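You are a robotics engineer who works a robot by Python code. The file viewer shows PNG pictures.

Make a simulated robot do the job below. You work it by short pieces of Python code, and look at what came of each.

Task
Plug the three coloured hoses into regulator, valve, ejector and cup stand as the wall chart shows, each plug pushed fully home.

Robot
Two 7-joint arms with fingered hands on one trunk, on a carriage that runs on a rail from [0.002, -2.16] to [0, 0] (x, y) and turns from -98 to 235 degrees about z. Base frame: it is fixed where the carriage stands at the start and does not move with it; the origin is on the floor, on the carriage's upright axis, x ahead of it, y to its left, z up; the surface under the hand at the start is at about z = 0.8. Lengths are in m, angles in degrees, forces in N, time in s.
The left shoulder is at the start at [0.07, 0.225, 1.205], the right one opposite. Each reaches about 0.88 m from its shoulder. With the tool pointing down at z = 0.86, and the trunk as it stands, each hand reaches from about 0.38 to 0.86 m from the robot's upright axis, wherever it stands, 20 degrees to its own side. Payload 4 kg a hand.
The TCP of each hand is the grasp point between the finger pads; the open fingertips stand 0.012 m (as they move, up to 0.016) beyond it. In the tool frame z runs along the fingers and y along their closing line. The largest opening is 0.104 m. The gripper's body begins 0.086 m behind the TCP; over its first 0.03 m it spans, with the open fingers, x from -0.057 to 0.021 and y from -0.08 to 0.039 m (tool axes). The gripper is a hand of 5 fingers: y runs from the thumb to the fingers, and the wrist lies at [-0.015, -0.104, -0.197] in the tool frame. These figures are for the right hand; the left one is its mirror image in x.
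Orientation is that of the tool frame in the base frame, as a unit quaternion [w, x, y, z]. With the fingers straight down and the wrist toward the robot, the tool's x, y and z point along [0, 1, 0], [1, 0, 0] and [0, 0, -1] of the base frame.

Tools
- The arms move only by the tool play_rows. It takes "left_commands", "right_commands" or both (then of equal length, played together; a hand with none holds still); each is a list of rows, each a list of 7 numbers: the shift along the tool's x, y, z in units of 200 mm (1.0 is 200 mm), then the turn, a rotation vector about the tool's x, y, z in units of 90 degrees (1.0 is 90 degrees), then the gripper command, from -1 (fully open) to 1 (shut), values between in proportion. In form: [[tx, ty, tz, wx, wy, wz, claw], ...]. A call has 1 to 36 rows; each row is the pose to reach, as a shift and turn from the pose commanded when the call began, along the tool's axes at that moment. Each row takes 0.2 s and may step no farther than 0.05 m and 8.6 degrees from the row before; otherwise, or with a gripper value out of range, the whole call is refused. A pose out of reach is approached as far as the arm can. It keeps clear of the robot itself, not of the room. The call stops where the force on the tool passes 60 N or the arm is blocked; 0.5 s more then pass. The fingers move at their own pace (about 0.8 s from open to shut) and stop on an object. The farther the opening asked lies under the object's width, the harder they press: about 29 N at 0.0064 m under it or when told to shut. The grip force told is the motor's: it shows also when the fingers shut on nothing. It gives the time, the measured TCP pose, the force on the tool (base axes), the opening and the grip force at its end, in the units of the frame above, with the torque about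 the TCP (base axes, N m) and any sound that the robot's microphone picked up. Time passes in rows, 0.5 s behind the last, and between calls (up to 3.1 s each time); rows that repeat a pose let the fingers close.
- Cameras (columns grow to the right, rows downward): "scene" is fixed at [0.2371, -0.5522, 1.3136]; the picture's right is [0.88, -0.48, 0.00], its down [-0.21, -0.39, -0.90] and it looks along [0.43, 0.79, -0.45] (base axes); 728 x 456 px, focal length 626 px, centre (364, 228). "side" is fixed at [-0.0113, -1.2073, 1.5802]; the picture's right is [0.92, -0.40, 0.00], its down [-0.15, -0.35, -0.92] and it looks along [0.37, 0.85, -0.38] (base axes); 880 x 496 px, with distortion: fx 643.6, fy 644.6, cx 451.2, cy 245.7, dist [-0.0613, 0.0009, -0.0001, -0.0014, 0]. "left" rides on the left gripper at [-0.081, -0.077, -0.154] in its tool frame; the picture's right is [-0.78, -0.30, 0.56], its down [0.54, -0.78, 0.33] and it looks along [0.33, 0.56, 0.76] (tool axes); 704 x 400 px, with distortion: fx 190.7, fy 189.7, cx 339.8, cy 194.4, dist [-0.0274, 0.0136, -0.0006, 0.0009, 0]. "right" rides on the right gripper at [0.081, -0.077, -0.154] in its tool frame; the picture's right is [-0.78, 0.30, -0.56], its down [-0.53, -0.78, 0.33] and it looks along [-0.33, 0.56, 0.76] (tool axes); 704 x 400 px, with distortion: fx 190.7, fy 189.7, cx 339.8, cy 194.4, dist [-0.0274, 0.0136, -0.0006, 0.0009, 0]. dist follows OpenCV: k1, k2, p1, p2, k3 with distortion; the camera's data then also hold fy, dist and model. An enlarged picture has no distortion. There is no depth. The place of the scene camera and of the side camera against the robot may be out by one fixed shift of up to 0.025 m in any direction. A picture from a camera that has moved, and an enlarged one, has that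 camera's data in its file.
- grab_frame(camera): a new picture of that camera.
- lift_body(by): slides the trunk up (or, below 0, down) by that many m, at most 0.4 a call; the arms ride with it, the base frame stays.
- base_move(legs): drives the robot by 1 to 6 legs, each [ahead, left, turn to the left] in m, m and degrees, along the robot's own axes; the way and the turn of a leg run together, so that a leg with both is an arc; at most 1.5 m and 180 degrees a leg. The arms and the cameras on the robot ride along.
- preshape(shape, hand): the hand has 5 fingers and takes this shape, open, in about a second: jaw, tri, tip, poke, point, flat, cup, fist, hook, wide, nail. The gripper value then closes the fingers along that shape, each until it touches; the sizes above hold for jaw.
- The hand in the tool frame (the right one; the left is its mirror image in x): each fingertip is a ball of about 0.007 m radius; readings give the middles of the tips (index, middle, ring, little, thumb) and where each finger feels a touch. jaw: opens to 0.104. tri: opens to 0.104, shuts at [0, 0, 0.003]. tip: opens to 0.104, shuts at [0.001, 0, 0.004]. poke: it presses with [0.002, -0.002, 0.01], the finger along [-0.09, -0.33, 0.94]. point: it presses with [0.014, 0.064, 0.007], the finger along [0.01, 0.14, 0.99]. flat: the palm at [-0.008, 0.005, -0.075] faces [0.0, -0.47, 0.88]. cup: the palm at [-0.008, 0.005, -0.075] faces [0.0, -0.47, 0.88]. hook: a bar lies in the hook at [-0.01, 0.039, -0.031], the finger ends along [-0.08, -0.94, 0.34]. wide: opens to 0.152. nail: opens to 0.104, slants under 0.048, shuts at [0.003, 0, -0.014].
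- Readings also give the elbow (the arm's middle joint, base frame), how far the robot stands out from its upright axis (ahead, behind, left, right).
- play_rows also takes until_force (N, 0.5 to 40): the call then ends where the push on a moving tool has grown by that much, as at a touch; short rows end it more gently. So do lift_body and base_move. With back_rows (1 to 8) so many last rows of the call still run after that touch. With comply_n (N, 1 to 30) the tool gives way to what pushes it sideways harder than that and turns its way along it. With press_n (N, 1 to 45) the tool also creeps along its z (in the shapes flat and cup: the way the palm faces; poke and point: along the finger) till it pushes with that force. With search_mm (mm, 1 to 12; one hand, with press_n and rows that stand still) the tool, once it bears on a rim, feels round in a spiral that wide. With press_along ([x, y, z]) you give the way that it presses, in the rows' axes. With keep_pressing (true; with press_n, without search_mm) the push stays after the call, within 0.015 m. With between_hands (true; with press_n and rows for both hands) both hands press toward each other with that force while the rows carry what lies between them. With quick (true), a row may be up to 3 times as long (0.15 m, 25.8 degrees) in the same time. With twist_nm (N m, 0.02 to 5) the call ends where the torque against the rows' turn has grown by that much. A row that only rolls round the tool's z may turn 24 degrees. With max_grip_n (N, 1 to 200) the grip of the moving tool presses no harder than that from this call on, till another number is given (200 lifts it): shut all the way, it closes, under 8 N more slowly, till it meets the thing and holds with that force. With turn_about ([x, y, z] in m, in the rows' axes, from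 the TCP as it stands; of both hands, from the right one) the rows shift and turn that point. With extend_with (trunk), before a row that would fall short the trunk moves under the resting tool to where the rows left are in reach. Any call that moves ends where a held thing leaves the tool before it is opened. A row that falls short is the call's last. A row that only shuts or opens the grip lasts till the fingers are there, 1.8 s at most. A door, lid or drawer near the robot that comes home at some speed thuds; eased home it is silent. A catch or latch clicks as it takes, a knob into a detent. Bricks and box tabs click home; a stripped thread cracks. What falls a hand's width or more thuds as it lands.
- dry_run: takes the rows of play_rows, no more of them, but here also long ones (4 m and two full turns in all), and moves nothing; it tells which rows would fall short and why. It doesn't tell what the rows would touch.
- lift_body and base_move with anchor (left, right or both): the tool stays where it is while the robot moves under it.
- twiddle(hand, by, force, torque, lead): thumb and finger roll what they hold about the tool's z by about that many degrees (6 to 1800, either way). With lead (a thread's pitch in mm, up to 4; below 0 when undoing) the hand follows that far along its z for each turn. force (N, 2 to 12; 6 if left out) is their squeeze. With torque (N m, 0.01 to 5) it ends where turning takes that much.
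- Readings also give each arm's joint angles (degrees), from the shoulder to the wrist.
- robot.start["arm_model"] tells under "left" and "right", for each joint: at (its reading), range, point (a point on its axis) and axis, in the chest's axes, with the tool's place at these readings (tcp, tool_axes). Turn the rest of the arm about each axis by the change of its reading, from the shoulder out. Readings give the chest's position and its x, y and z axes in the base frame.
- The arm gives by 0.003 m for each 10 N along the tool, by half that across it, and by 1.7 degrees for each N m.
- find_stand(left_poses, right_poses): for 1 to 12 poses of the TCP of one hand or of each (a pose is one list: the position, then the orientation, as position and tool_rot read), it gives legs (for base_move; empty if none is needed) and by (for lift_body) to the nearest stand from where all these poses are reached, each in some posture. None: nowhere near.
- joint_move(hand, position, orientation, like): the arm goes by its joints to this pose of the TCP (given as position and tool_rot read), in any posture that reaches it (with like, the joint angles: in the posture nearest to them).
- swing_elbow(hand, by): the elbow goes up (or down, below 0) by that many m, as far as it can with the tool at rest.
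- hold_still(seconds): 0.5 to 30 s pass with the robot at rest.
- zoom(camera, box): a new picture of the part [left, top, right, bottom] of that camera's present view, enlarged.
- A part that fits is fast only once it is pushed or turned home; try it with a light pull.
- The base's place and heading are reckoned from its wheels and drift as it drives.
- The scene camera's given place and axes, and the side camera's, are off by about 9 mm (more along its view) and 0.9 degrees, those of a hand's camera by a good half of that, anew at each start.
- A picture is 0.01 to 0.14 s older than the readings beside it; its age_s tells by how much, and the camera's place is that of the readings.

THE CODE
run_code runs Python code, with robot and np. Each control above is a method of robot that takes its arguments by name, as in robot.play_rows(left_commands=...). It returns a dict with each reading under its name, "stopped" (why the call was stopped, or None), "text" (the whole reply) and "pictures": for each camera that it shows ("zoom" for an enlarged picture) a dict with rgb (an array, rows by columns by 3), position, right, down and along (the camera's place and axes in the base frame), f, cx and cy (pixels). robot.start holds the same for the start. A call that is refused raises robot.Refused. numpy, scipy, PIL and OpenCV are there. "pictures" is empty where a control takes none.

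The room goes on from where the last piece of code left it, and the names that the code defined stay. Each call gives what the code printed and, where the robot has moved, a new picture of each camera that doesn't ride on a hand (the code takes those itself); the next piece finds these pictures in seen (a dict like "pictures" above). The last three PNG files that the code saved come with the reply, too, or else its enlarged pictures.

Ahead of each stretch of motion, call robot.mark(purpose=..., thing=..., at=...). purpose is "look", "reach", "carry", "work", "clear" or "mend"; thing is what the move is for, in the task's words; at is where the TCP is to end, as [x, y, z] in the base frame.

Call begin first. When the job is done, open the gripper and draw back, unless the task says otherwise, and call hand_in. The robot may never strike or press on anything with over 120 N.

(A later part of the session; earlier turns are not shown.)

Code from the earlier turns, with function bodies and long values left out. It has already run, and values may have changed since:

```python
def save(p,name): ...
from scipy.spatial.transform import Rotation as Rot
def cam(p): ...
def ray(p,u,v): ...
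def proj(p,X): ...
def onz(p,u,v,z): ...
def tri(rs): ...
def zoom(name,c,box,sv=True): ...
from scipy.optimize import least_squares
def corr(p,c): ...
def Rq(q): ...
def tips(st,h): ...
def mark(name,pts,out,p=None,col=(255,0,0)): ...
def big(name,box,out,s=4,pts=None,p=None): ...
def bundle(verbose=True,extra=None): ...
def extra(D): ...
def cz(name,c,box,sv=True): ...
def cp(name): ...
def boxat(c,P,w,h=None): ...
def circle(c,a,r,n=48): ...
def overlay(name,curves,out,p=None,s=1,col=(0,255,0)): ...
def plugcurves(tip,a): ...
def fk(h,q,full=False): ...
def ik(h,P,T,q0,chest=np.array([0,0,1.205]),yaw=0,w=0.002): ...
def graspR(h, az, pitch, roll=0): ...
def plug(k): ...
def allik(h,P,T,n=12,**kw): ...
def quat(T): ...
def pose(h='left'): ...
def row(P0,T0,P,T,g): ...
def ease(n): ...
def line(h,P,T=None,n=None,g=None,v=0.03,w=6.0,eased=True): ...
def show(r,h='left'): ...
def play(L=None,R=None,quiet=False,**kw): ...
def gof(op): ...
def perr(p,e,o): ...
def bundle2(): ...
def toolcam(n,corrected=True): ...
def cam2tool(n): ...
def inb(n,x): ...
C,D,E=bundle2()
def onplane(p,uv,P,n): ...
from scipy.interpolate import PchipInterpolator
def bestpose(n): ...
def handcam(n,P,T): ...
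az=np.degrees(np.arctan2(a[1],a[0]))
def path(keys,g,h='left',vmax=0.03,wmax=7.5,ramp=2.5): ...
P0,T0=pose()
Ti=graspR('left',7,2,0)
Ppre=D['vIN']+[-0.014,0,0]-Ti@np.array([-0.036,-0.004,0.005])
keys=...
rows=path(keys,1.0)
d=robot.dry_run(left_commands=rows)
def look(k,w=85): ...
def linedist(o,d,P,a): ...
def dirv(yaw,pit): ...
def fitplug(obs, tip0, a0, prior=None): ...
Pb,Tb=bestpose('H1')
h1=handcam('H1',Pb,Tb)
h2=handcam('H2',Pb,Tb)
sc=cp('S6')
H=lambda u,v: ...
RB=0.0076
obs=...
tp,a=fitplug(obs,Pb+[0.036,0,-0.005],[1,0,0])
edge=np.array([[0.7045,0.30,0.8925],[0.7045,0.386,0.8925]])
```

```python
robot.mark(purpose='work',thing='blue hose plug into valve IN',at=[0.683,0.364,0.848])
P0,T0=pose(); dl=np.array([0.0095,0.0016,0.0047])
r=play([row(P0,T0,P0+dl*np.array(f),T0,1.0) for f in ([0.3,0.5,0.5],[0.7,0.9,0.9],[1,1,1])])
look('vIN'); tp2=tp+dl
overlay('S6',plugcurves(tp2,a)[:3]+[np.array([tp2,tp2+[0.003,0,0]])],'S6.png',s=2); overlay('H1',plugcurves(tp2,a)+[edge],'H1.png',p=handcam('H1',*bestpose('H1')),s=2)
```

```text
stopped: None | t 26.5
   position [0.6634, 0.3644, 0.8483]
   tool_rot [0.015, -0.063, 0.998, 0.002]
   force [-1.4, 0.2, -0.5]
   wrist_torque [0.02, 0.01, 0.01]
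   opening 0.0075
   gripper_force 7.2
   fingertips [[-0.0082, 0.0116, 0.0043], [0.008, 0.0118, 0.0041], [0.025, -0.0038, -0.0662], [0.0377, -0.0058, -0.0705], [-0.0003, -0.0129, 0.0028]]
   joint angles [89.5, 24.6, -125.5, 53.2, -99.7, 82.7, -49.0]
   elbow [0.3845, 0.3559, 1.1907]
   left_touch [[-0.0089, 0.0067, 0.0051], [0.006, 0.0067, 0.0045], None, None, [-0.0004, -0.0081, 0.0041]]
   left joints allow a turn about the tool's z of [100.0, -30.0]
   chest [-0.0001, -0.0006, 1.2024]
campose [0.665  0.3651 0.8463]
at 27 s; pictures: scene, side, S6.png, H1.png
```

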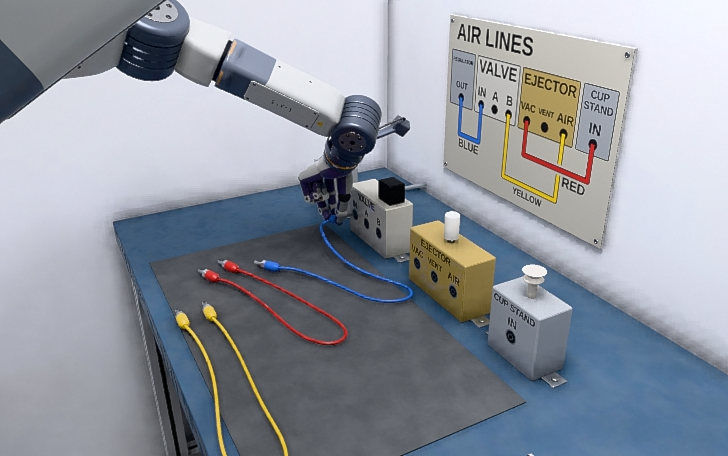

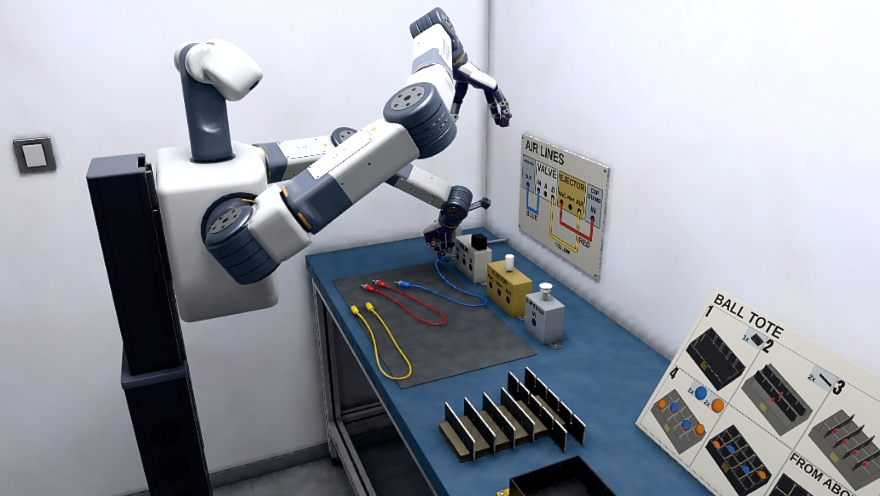

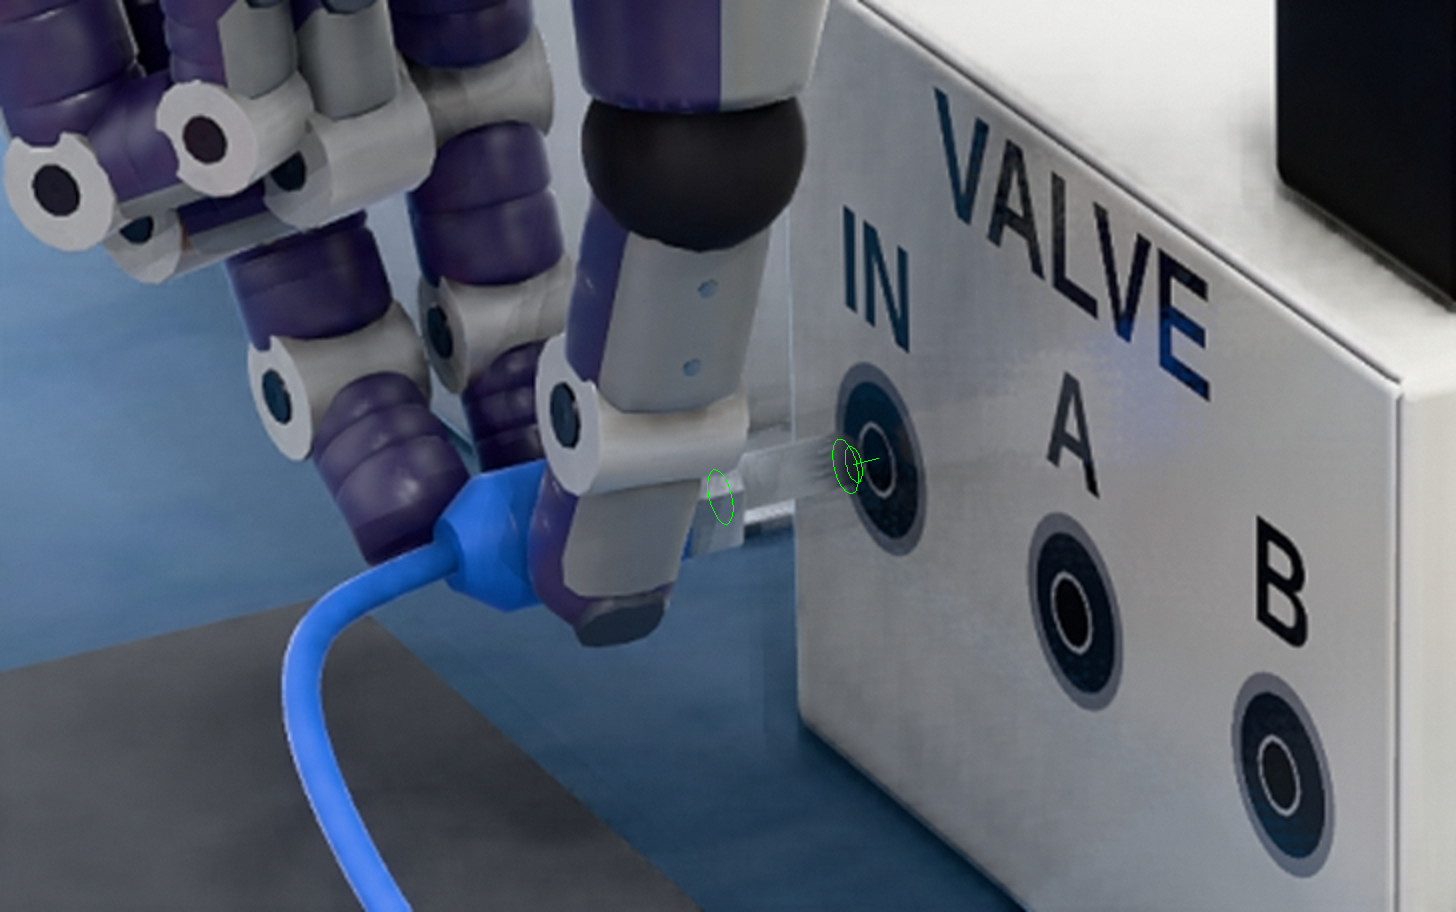

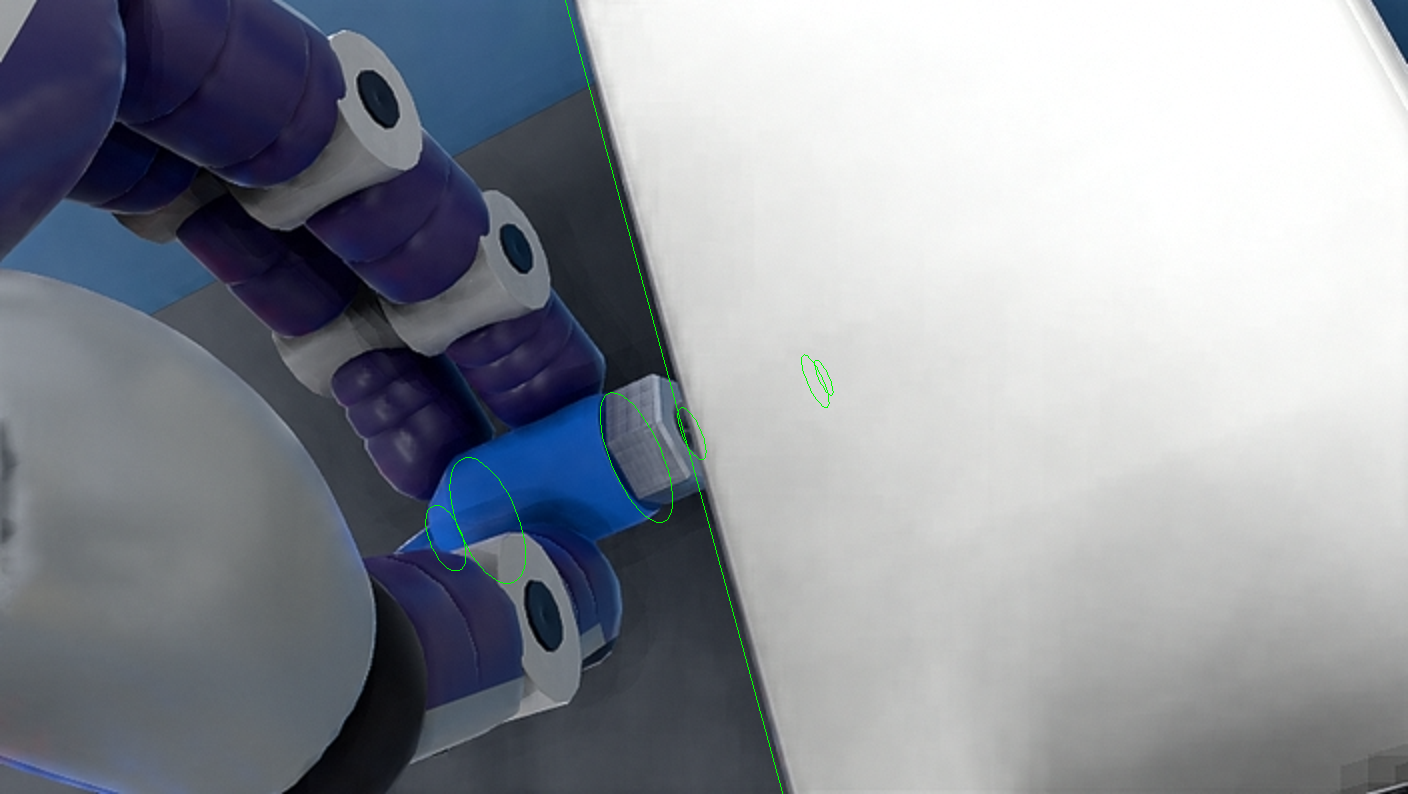

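```python
P0,T0=pose()
rows=[row(P0,T0,P0+[x,-0.0003,-0.001],T0,1.0) for x in np.arange(0.0005,0.0205,0.0015)]
r=play(rows,until_force=3.0)
look('vIN'); overlay('S6',[],'S6.png',s=2)
```

```text
stopped: stopped in row 9 (left hand): the force on the tool changed by as much as was asked; the commanded pose now lies on the row's line, as far along as the tool got | t 28.8
   position [0.6719, 0.3645, 0.8487]
   tool_rot [0.015, -0.063, 0.998, 0.002]
   force [-1.0, 0.3, -0.1]
   wrist_torque [-0.01, -0.02, -0.01]
   opening 0.0075
   gripper_force 8.9
   fingertips [[-0.0093, 0.0113, 0.0038], [0.0084, 0.0108, 0.0041], [0.025, -0.0038, -0.0662], [0.0377, -0.0058, -0.0705], [-0.0003, -0.0129, 0.0028]]
   joint angles [88.5, 23.0, -125.0, 49.2, -99.3, 82.5, -51.1]
   elbow [0.3891, 0.3441, 1.1854]
   left_touch [[-0.0083, 0.0067, 0.0052], [0.007, 0.0068, 0.0047], None, None, [-0.0003, -0.0086, 0.0044]]
   left joints allow a turn about the tool's z of [100.0, -20.0]
   stopped in row 9 (left hand) the force on the tool changed by as much as was asked; the commanded pose now lies on the row's line, as far along as the tool got
   chest [-0.0003, -0.0005, 1.2024]
campose [0.6723 0.3657 0.8485]
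at 29 s; pictures: scene, side, H1.png, S6.png
```

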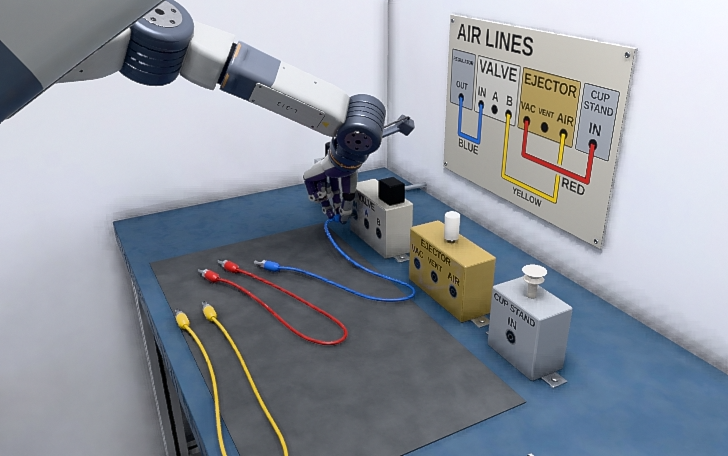

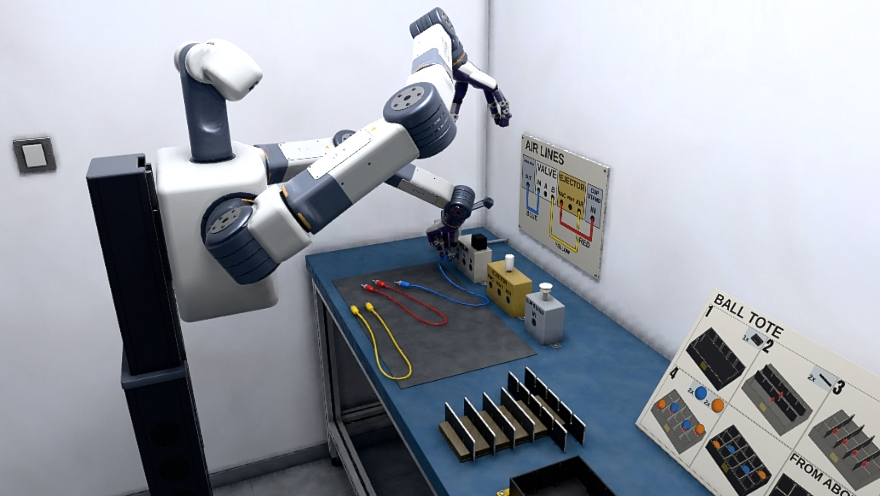

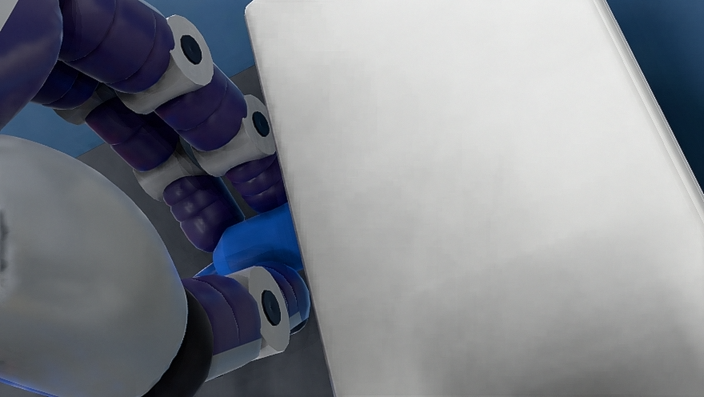

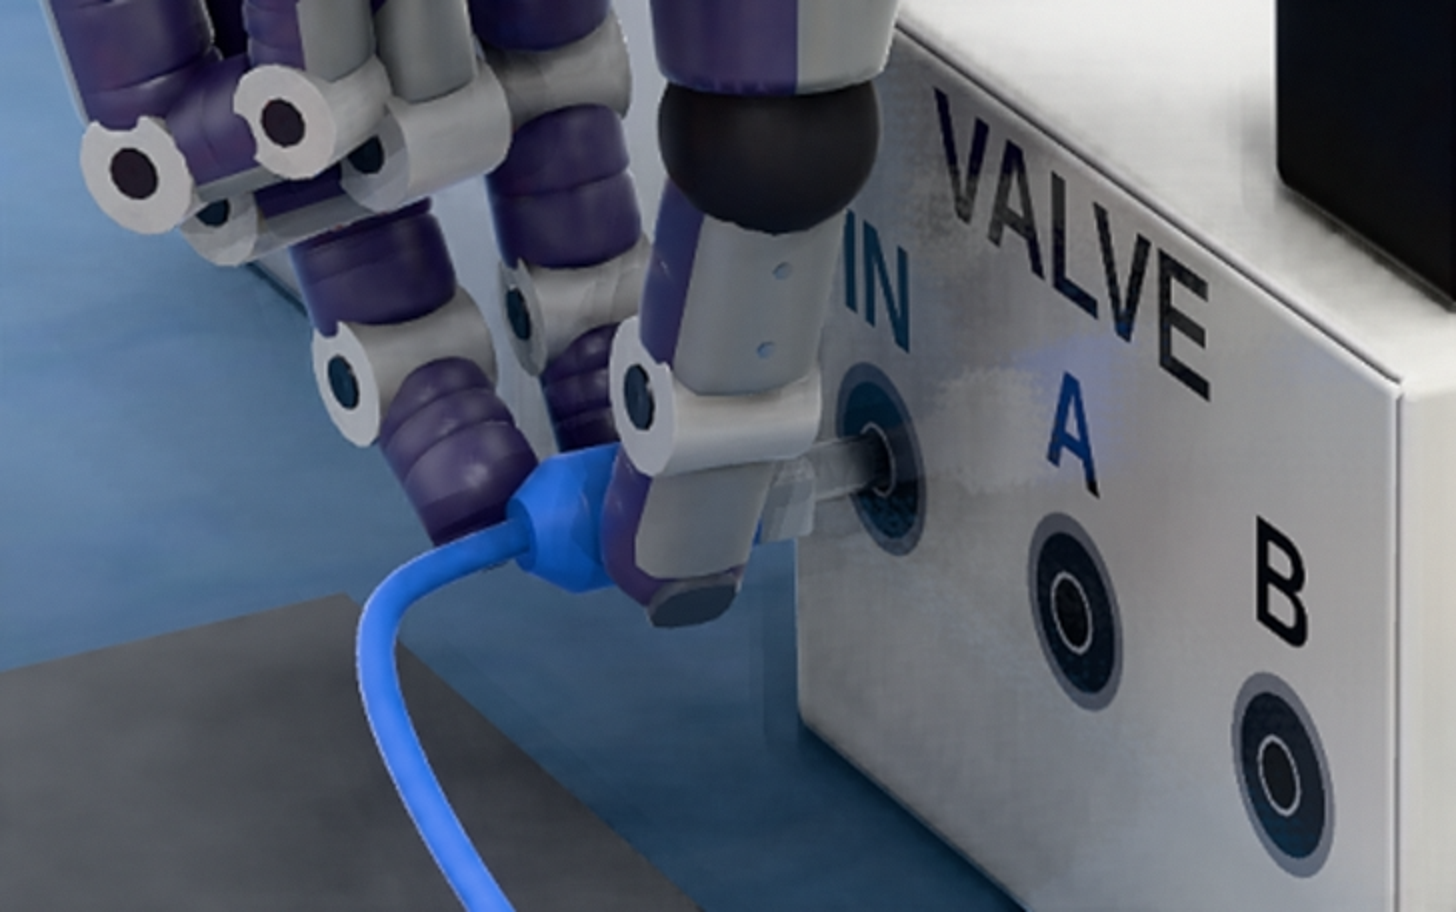

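```python
P0,T0=pose()
rows=[row(P0,T0,P0+[x,0,-0.0004],T0,1.0) for x in np.arange(0.001,0.0175,0.0015)]
r=play(rows,until_force=16.0,max_grip_n=18); print(r['text'][-400:])
look('vIN'); overlay('S6',[],'S6.png',s=2)
```

```text
stopped: None | t 31.4
   position [0.6845, 0.3653, 0.8475]
   tool_rot [0.012, -0.065, 0.998, 0.003]
   force [-8.7, 0.0, 0.1]
   wrist_torque [-0.05, 0.04, 0.03]
   opening 0.0075
   gripper_force 18.2
   fingertips [[-0.0085, 0.0099, 0.0042], [0.01, 0.0109, 0.0036], [0.025, -0.0038, -0.0662], [0.0377, -0.0058, -0.0705], [0.0023, -0.0122, 0.0024]]
   joint angles [86.5, 20.0, -124.3, 41.8, -98.4, 82.3, -55.2]
   elbow [0.3926, 0.3258, 1.1732]
   left_touch [[-0.0066, 0.0059, 0.0038], [0.0078, 0.0071, 0.004], None, None, [0.001, -0.0071, 0.0041]]
   left joints allow a turn about the tool's z of [100.0, -10.0]
   heard snap
   chest [-0.0016, 0.0002, 1.2044]
6, 66.2, -98.8, 93.4, -120.3]
right_elbow: [0.3628, -0.2391, 1.3816]
left joints allow a turn about the tool's z of: [100.0, -10.0]
trunk travel left (down, up): [-0.699, 0.241]
robot x, y, heading: [-0.0016, 0.0017, -0.4]
stands out: [0.73, 0.228, 0.415, 2.38]
chest position: [-0.0016, 0.0002, 1.2044]
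chest axes: [[1.0, -0.0001, 0.0012], [0.0001, 1.0, 0.0001], [-0.0012, -0.0001, 1.0]]
heard: snap
campose [0.686  0.3647 0.8467]
at 31 s; pictures: scene, side, H1.png, S6.png
```

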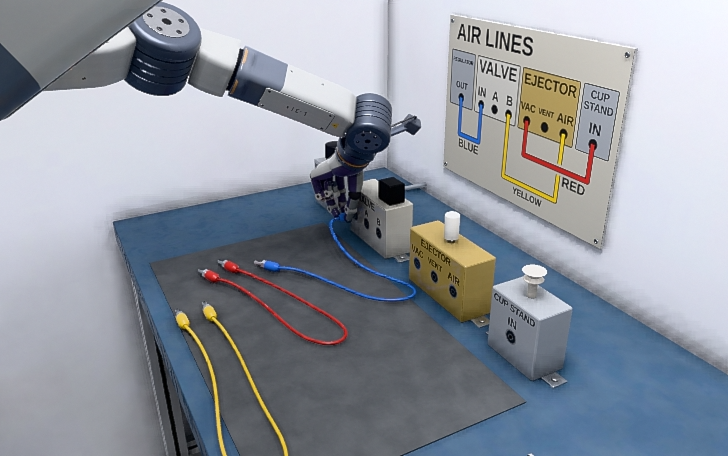

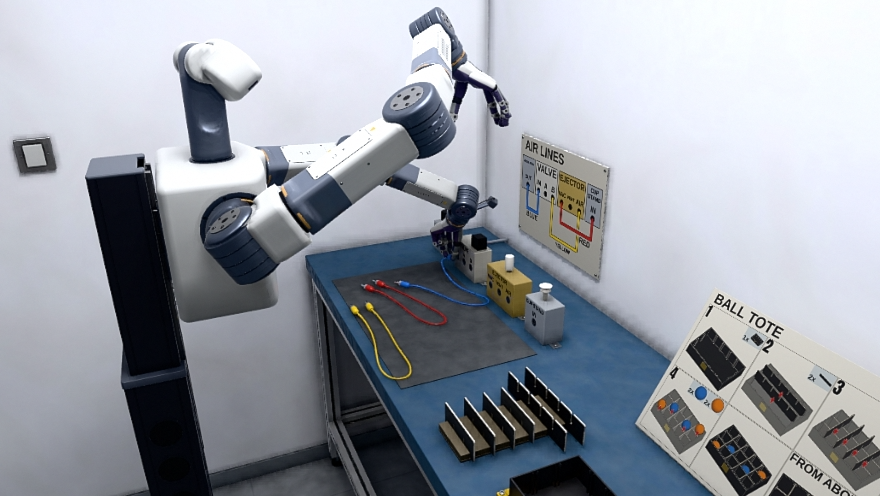

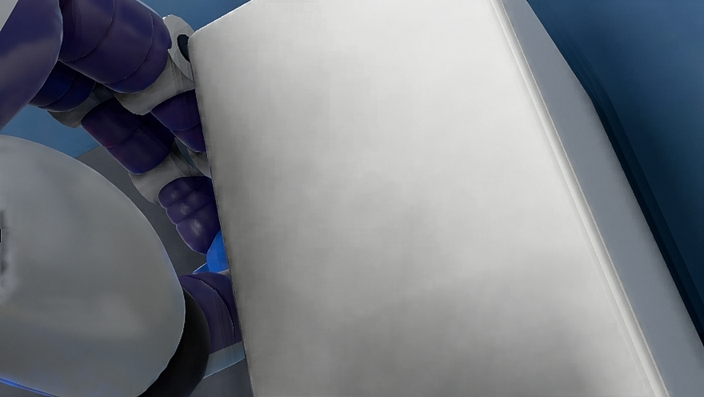

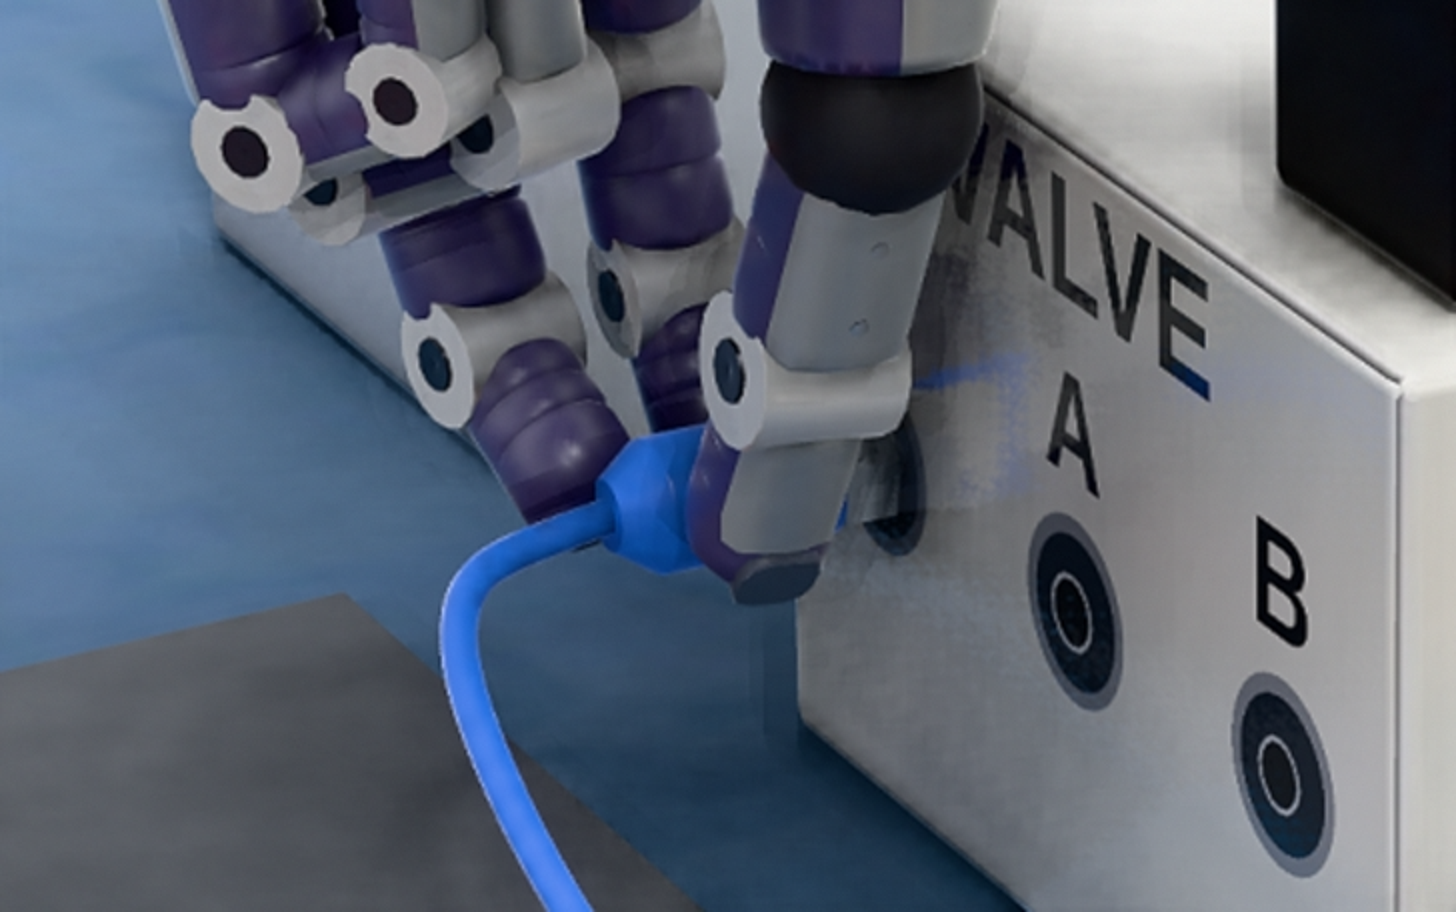

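```python
P0,T0=pose()
rows=[row(P0,T0,P0+[-x,0,0],T0,1.0) for x in (0.002,0.004,0.0055,0.0065)]
r=play(rows)
look('vIN'); overlay('S6',[],'S6.png',s=2)
```

```text
stopped: None | t 32.4
   position [0.682, 0.3637, 0.8479]
   tool_rot [0.016, -0.063, 0.998, 0.001]
   force [1.1, 0.3, -1.1]
   wrist_torque [-0.01, -0.02, 0.01]
   opening 0.0075
   gripper_force 18.5
   fingertips [[-0.0073, 0.0112, 0.0041], [0.01, 0.0109, 0.0036], [0.025, -0.0038, -0.0662], [0.0377, -0.0058, -0.0705], [-0.0002, -0.0121, 0.0035]]
   joint angles [87.3, 21.0, -124.5, 44.5, -98.9, 82.2, -53.5]
   elbow [0.3934, 0.333, 1.1769]
   left_touch [[-0.0082, 0.0068, 0.0042], [0.0085, 0.0057, 0.0045], None, None, [-0.0009, -0.0077, 0.0034]]
   left joints allow a turn about the tool's z of [100.0, -20.0]
   chest [0.0008, 0.0007, 1.2035]
campose [0.6836 0.3649 0.8475]
at 32 s; pictures: scene, side, H1.png, S6.png
```

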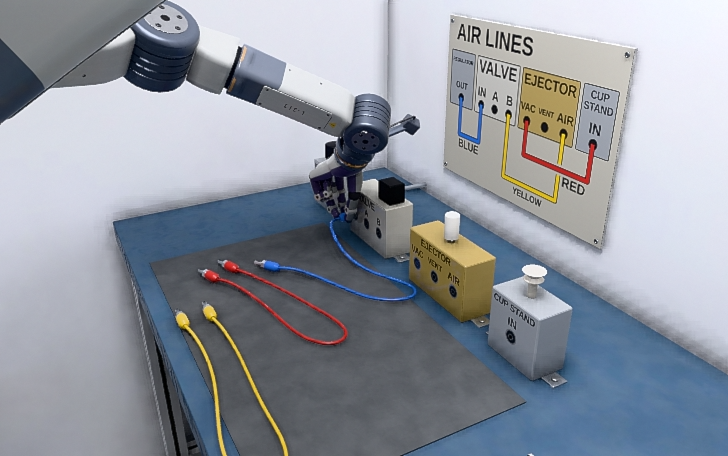

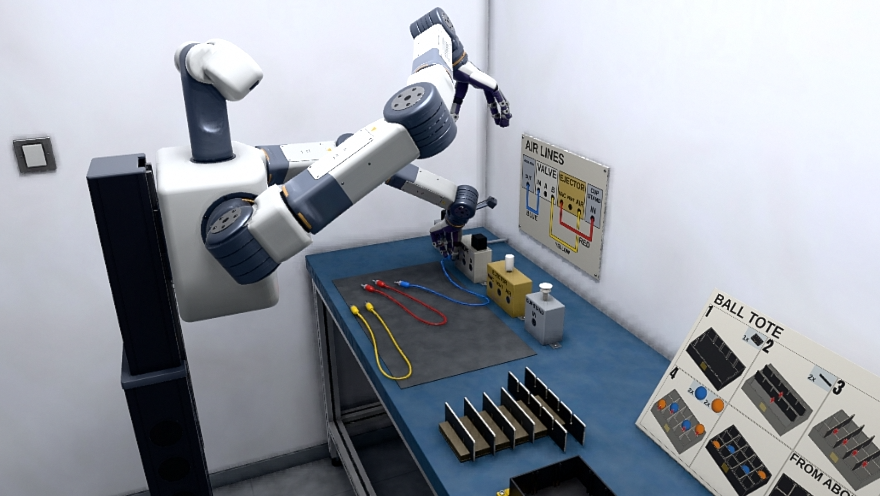

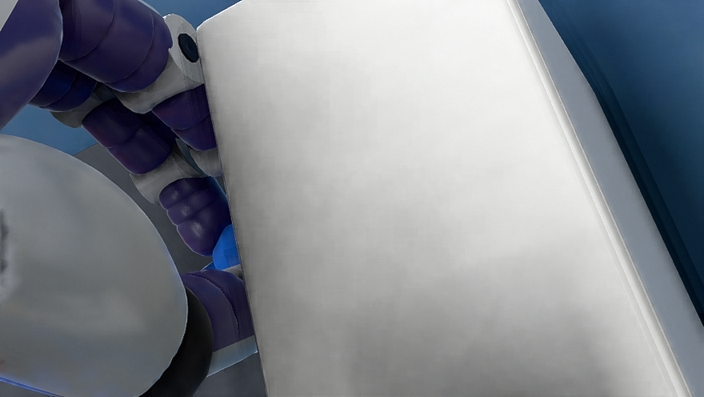

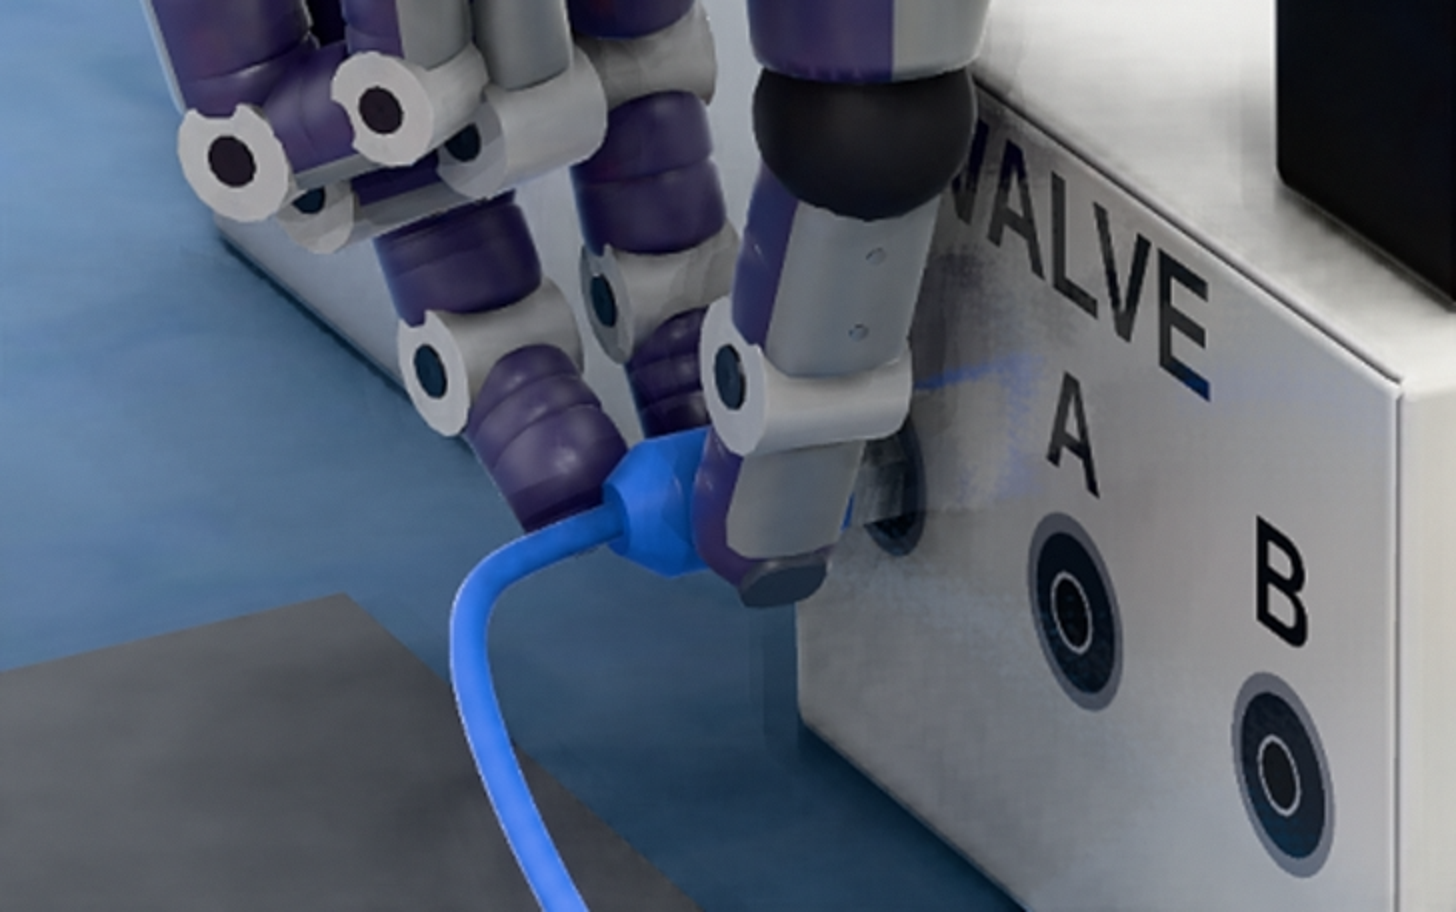

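```python
P0,T0=pose()
r=play([row(P0,T0,P0+[-x,0,0],T0,1.0) for x in (0.0015,0.0025)])
look('vIN'); overlay('S6',[],'S6.png',s=2)
# second blue plug, where it lies now
cz('S7','scene',boxat('scene',(D['b2t']+D['b2r'])/2,90)); overlay('S7',plugcurves(*plug('b2')[:2]),'S7.png')
```

```text
stopped: None | t 33.2
   position [0.681, 0.3634, 0.8471]
   tool_rot [0.016, -0.063, 0.998, 0.001]
   force [2.0, 0.7, -0.6]
   wrist_torque [-0.01, 0.02, 0.04]
   opening 0.0074
   gripper_force 17.8
   fingertips [[-0.0082, 0.0096, 0.0045], [0.0083, 0.0106, 0.0048], [0.025, -0.0038, -0.0662], [0.0377, -0.0058, -0.0705], [-0.0007, -0.0121, 0.0039]]
   joint angles [87.4, 21.4, -124.6, 45.2, -99.0, 82.2, -53.1]
   elbow [0.3911, 0.3319, 1.1777]
   left_touch [[-0.0079, 0.0061, 0.0046], [0.006, 0.0056, 0.004], None, None, [-0.0026, -0.0072, 0.0033]]
   left joints allow a turn about the tool's z of [100.0, -20.0]
   chest [0.0009, 0.0005, 1.2035]
campose [0.6817 0.3639 0.8465]
at 33 s; pictures: scene, side, H1.png, S6.png, S7.png
```

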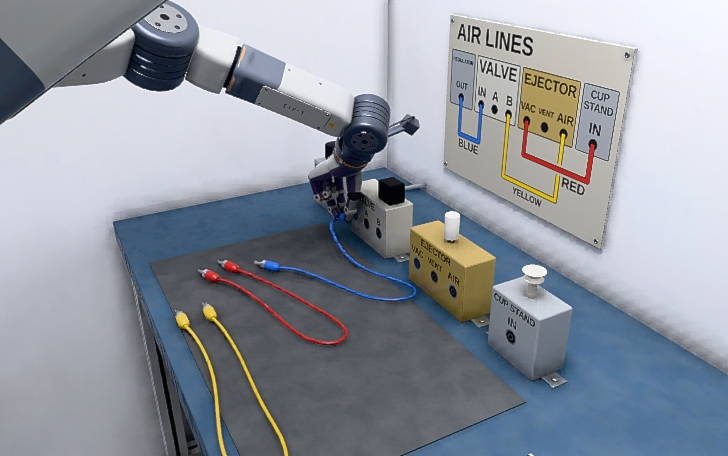

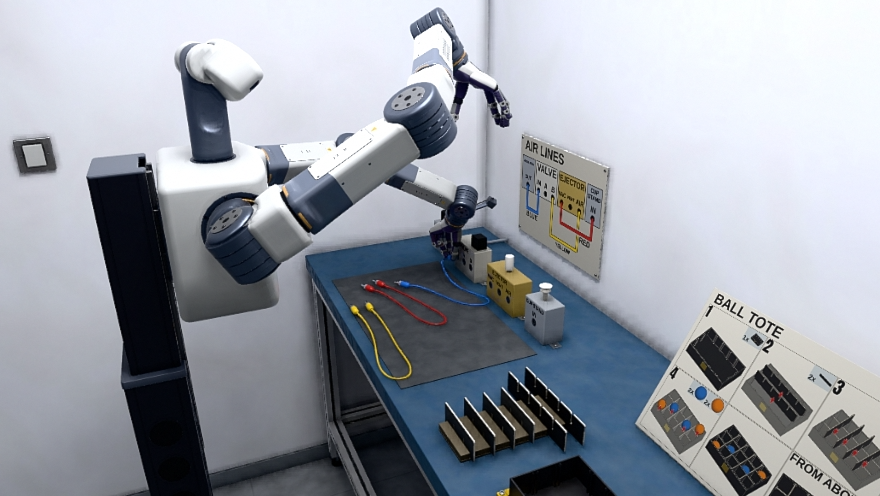

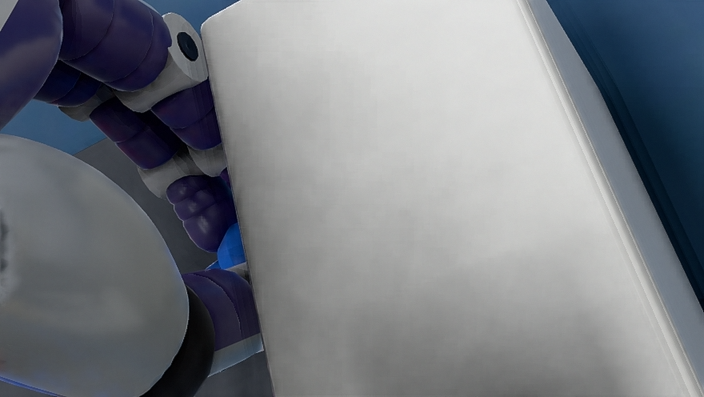

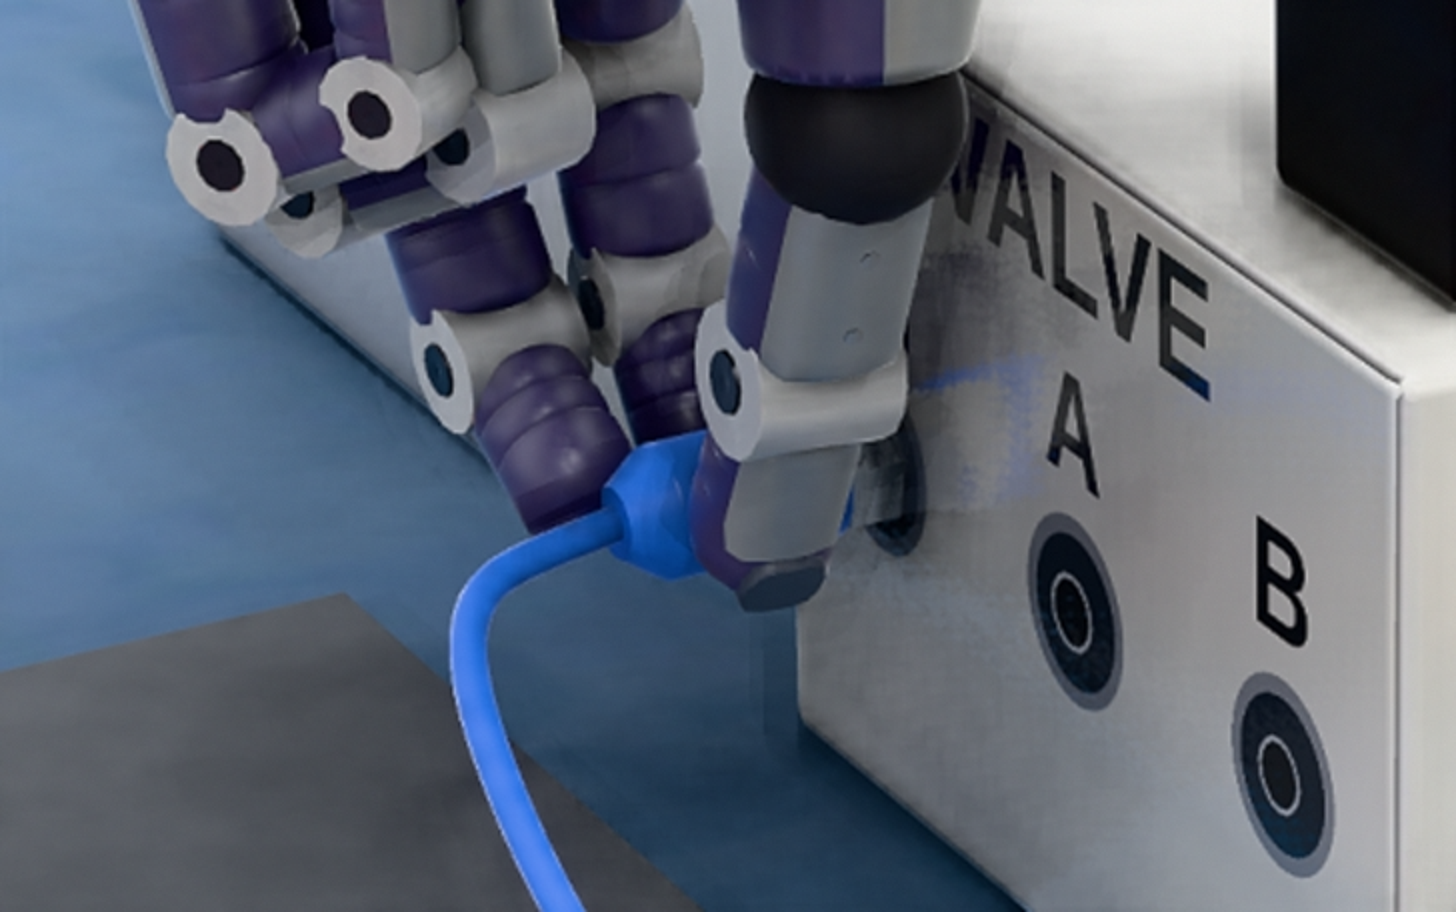

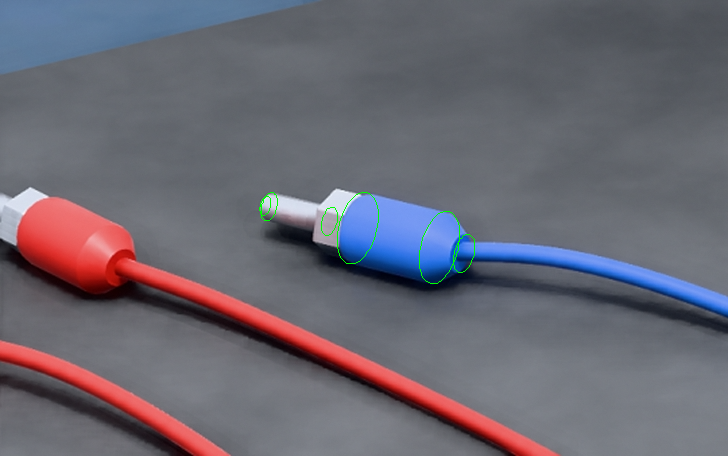

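```python
GOPEN=gof(0.0215)
def release(up=0.03,back=0.006):
    P0,T0=pose()
    return [row(P0,T0,P0+[0.001,0,0],T0,GOPEN)]
robot.mark(purpose='clear',thing='blue hose plug in valve IN',at=[0.672,0.364,0.88])
P0,T0=pose()
r=play([row(P0,T0,P0+[0.0015,0,0],T0,GOPEN)]*2+[row(P0,T0,P0+d_,T0,GOPEN) for d_ in ([0,0,0.006],[-0.004,0,0.017],[-0.010,0,0.028])],quiet=True); print(r['stopped'],r['left_opening'],r['left_force'])
t,a,az=plug('b2'); G=t-a*0.036; G[2]=0.832
robot.mark(purpose='reach',thing='second blue hose plug',at=[float(G[0]),float(G[1]),0.814])
P0,T0=pose()
keys=[(0,P0,7,2,0),(0.45,np.array([0.59,0.345,0.885]),62,2,0),(0.85,G+[0.004,0.002,0.018],az-8,2,0),(1,G,az,2,0)]
rows=path(keys,GOPEN); d=robot.dry_run(left_commands=rows); print(len(rows),d['text'])
def lookpick(k):
    cz('H1','left',[315,175,395,260]); Pb,Tb=bestpose('H1'); overlay('H1',plugcurves(*plug(k)[:2]),'H1.png',p=handcam('H1',Pb,Tb),s=2); print('best',Pb)
if 'every row' in d['text']:
    r=play(rows); print(G); lookpick('b2')
    cz('S6','scene',boxat('scene',D['vIN']+[-0.018,0,0.004],85)); overlay('S6',plugcurves(D['vIN']+[0.016,0,0],np.array([1.,0,0]))[2:],'S6.png',s=2)
```

```text
None 0.021 [-0.1, 0.5, 0.5]
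18 every row is in reach
left fingertips at the last pose, as now bent (base frame): [[0.502, 0.309, 0.829], [0.513, 0.294, 0.829], [0.543, 0.294, 0.888], [0.552, 0.286, 0.894], [0.538, 0.323, 0.83]]
stopped: None | t 38.8
   position [0.5239, 0.3117, 0.8344]
   tool_rot [-0.004, 0.891, -0.454, -0.019]
   force [-0.4, 1.0, -0.3]
   wrist_torque [0.01, 0.01, -0.03]
   opening 0.021
   gripper_force 0.0
   fingertips [[-0.0087, 0.0179, 0.0041], [0.0086, 0.0182, 0.0041], [0.0252, -0.0073, -0.0555], [0.0356, -0.008, -0.0617], [-0.0005, -0.0182, 0.0031]]
   joint angles [81.0, 40.2, -108.3, 58.9, -54.8, 91.2, 49.3]
   elbow [0.3365, 0.4296, 1.1573]
   left joints allow a turn about the tool's z of [240.0, -100.0]
   chest [-0.0002, -0.0004, 1.2069]
[0.5211 0.3112 0.832 ]
best [0.5237 0.3124 0.8335]
at 39 s; pictures: scene, side, H1.png, S6.png
```

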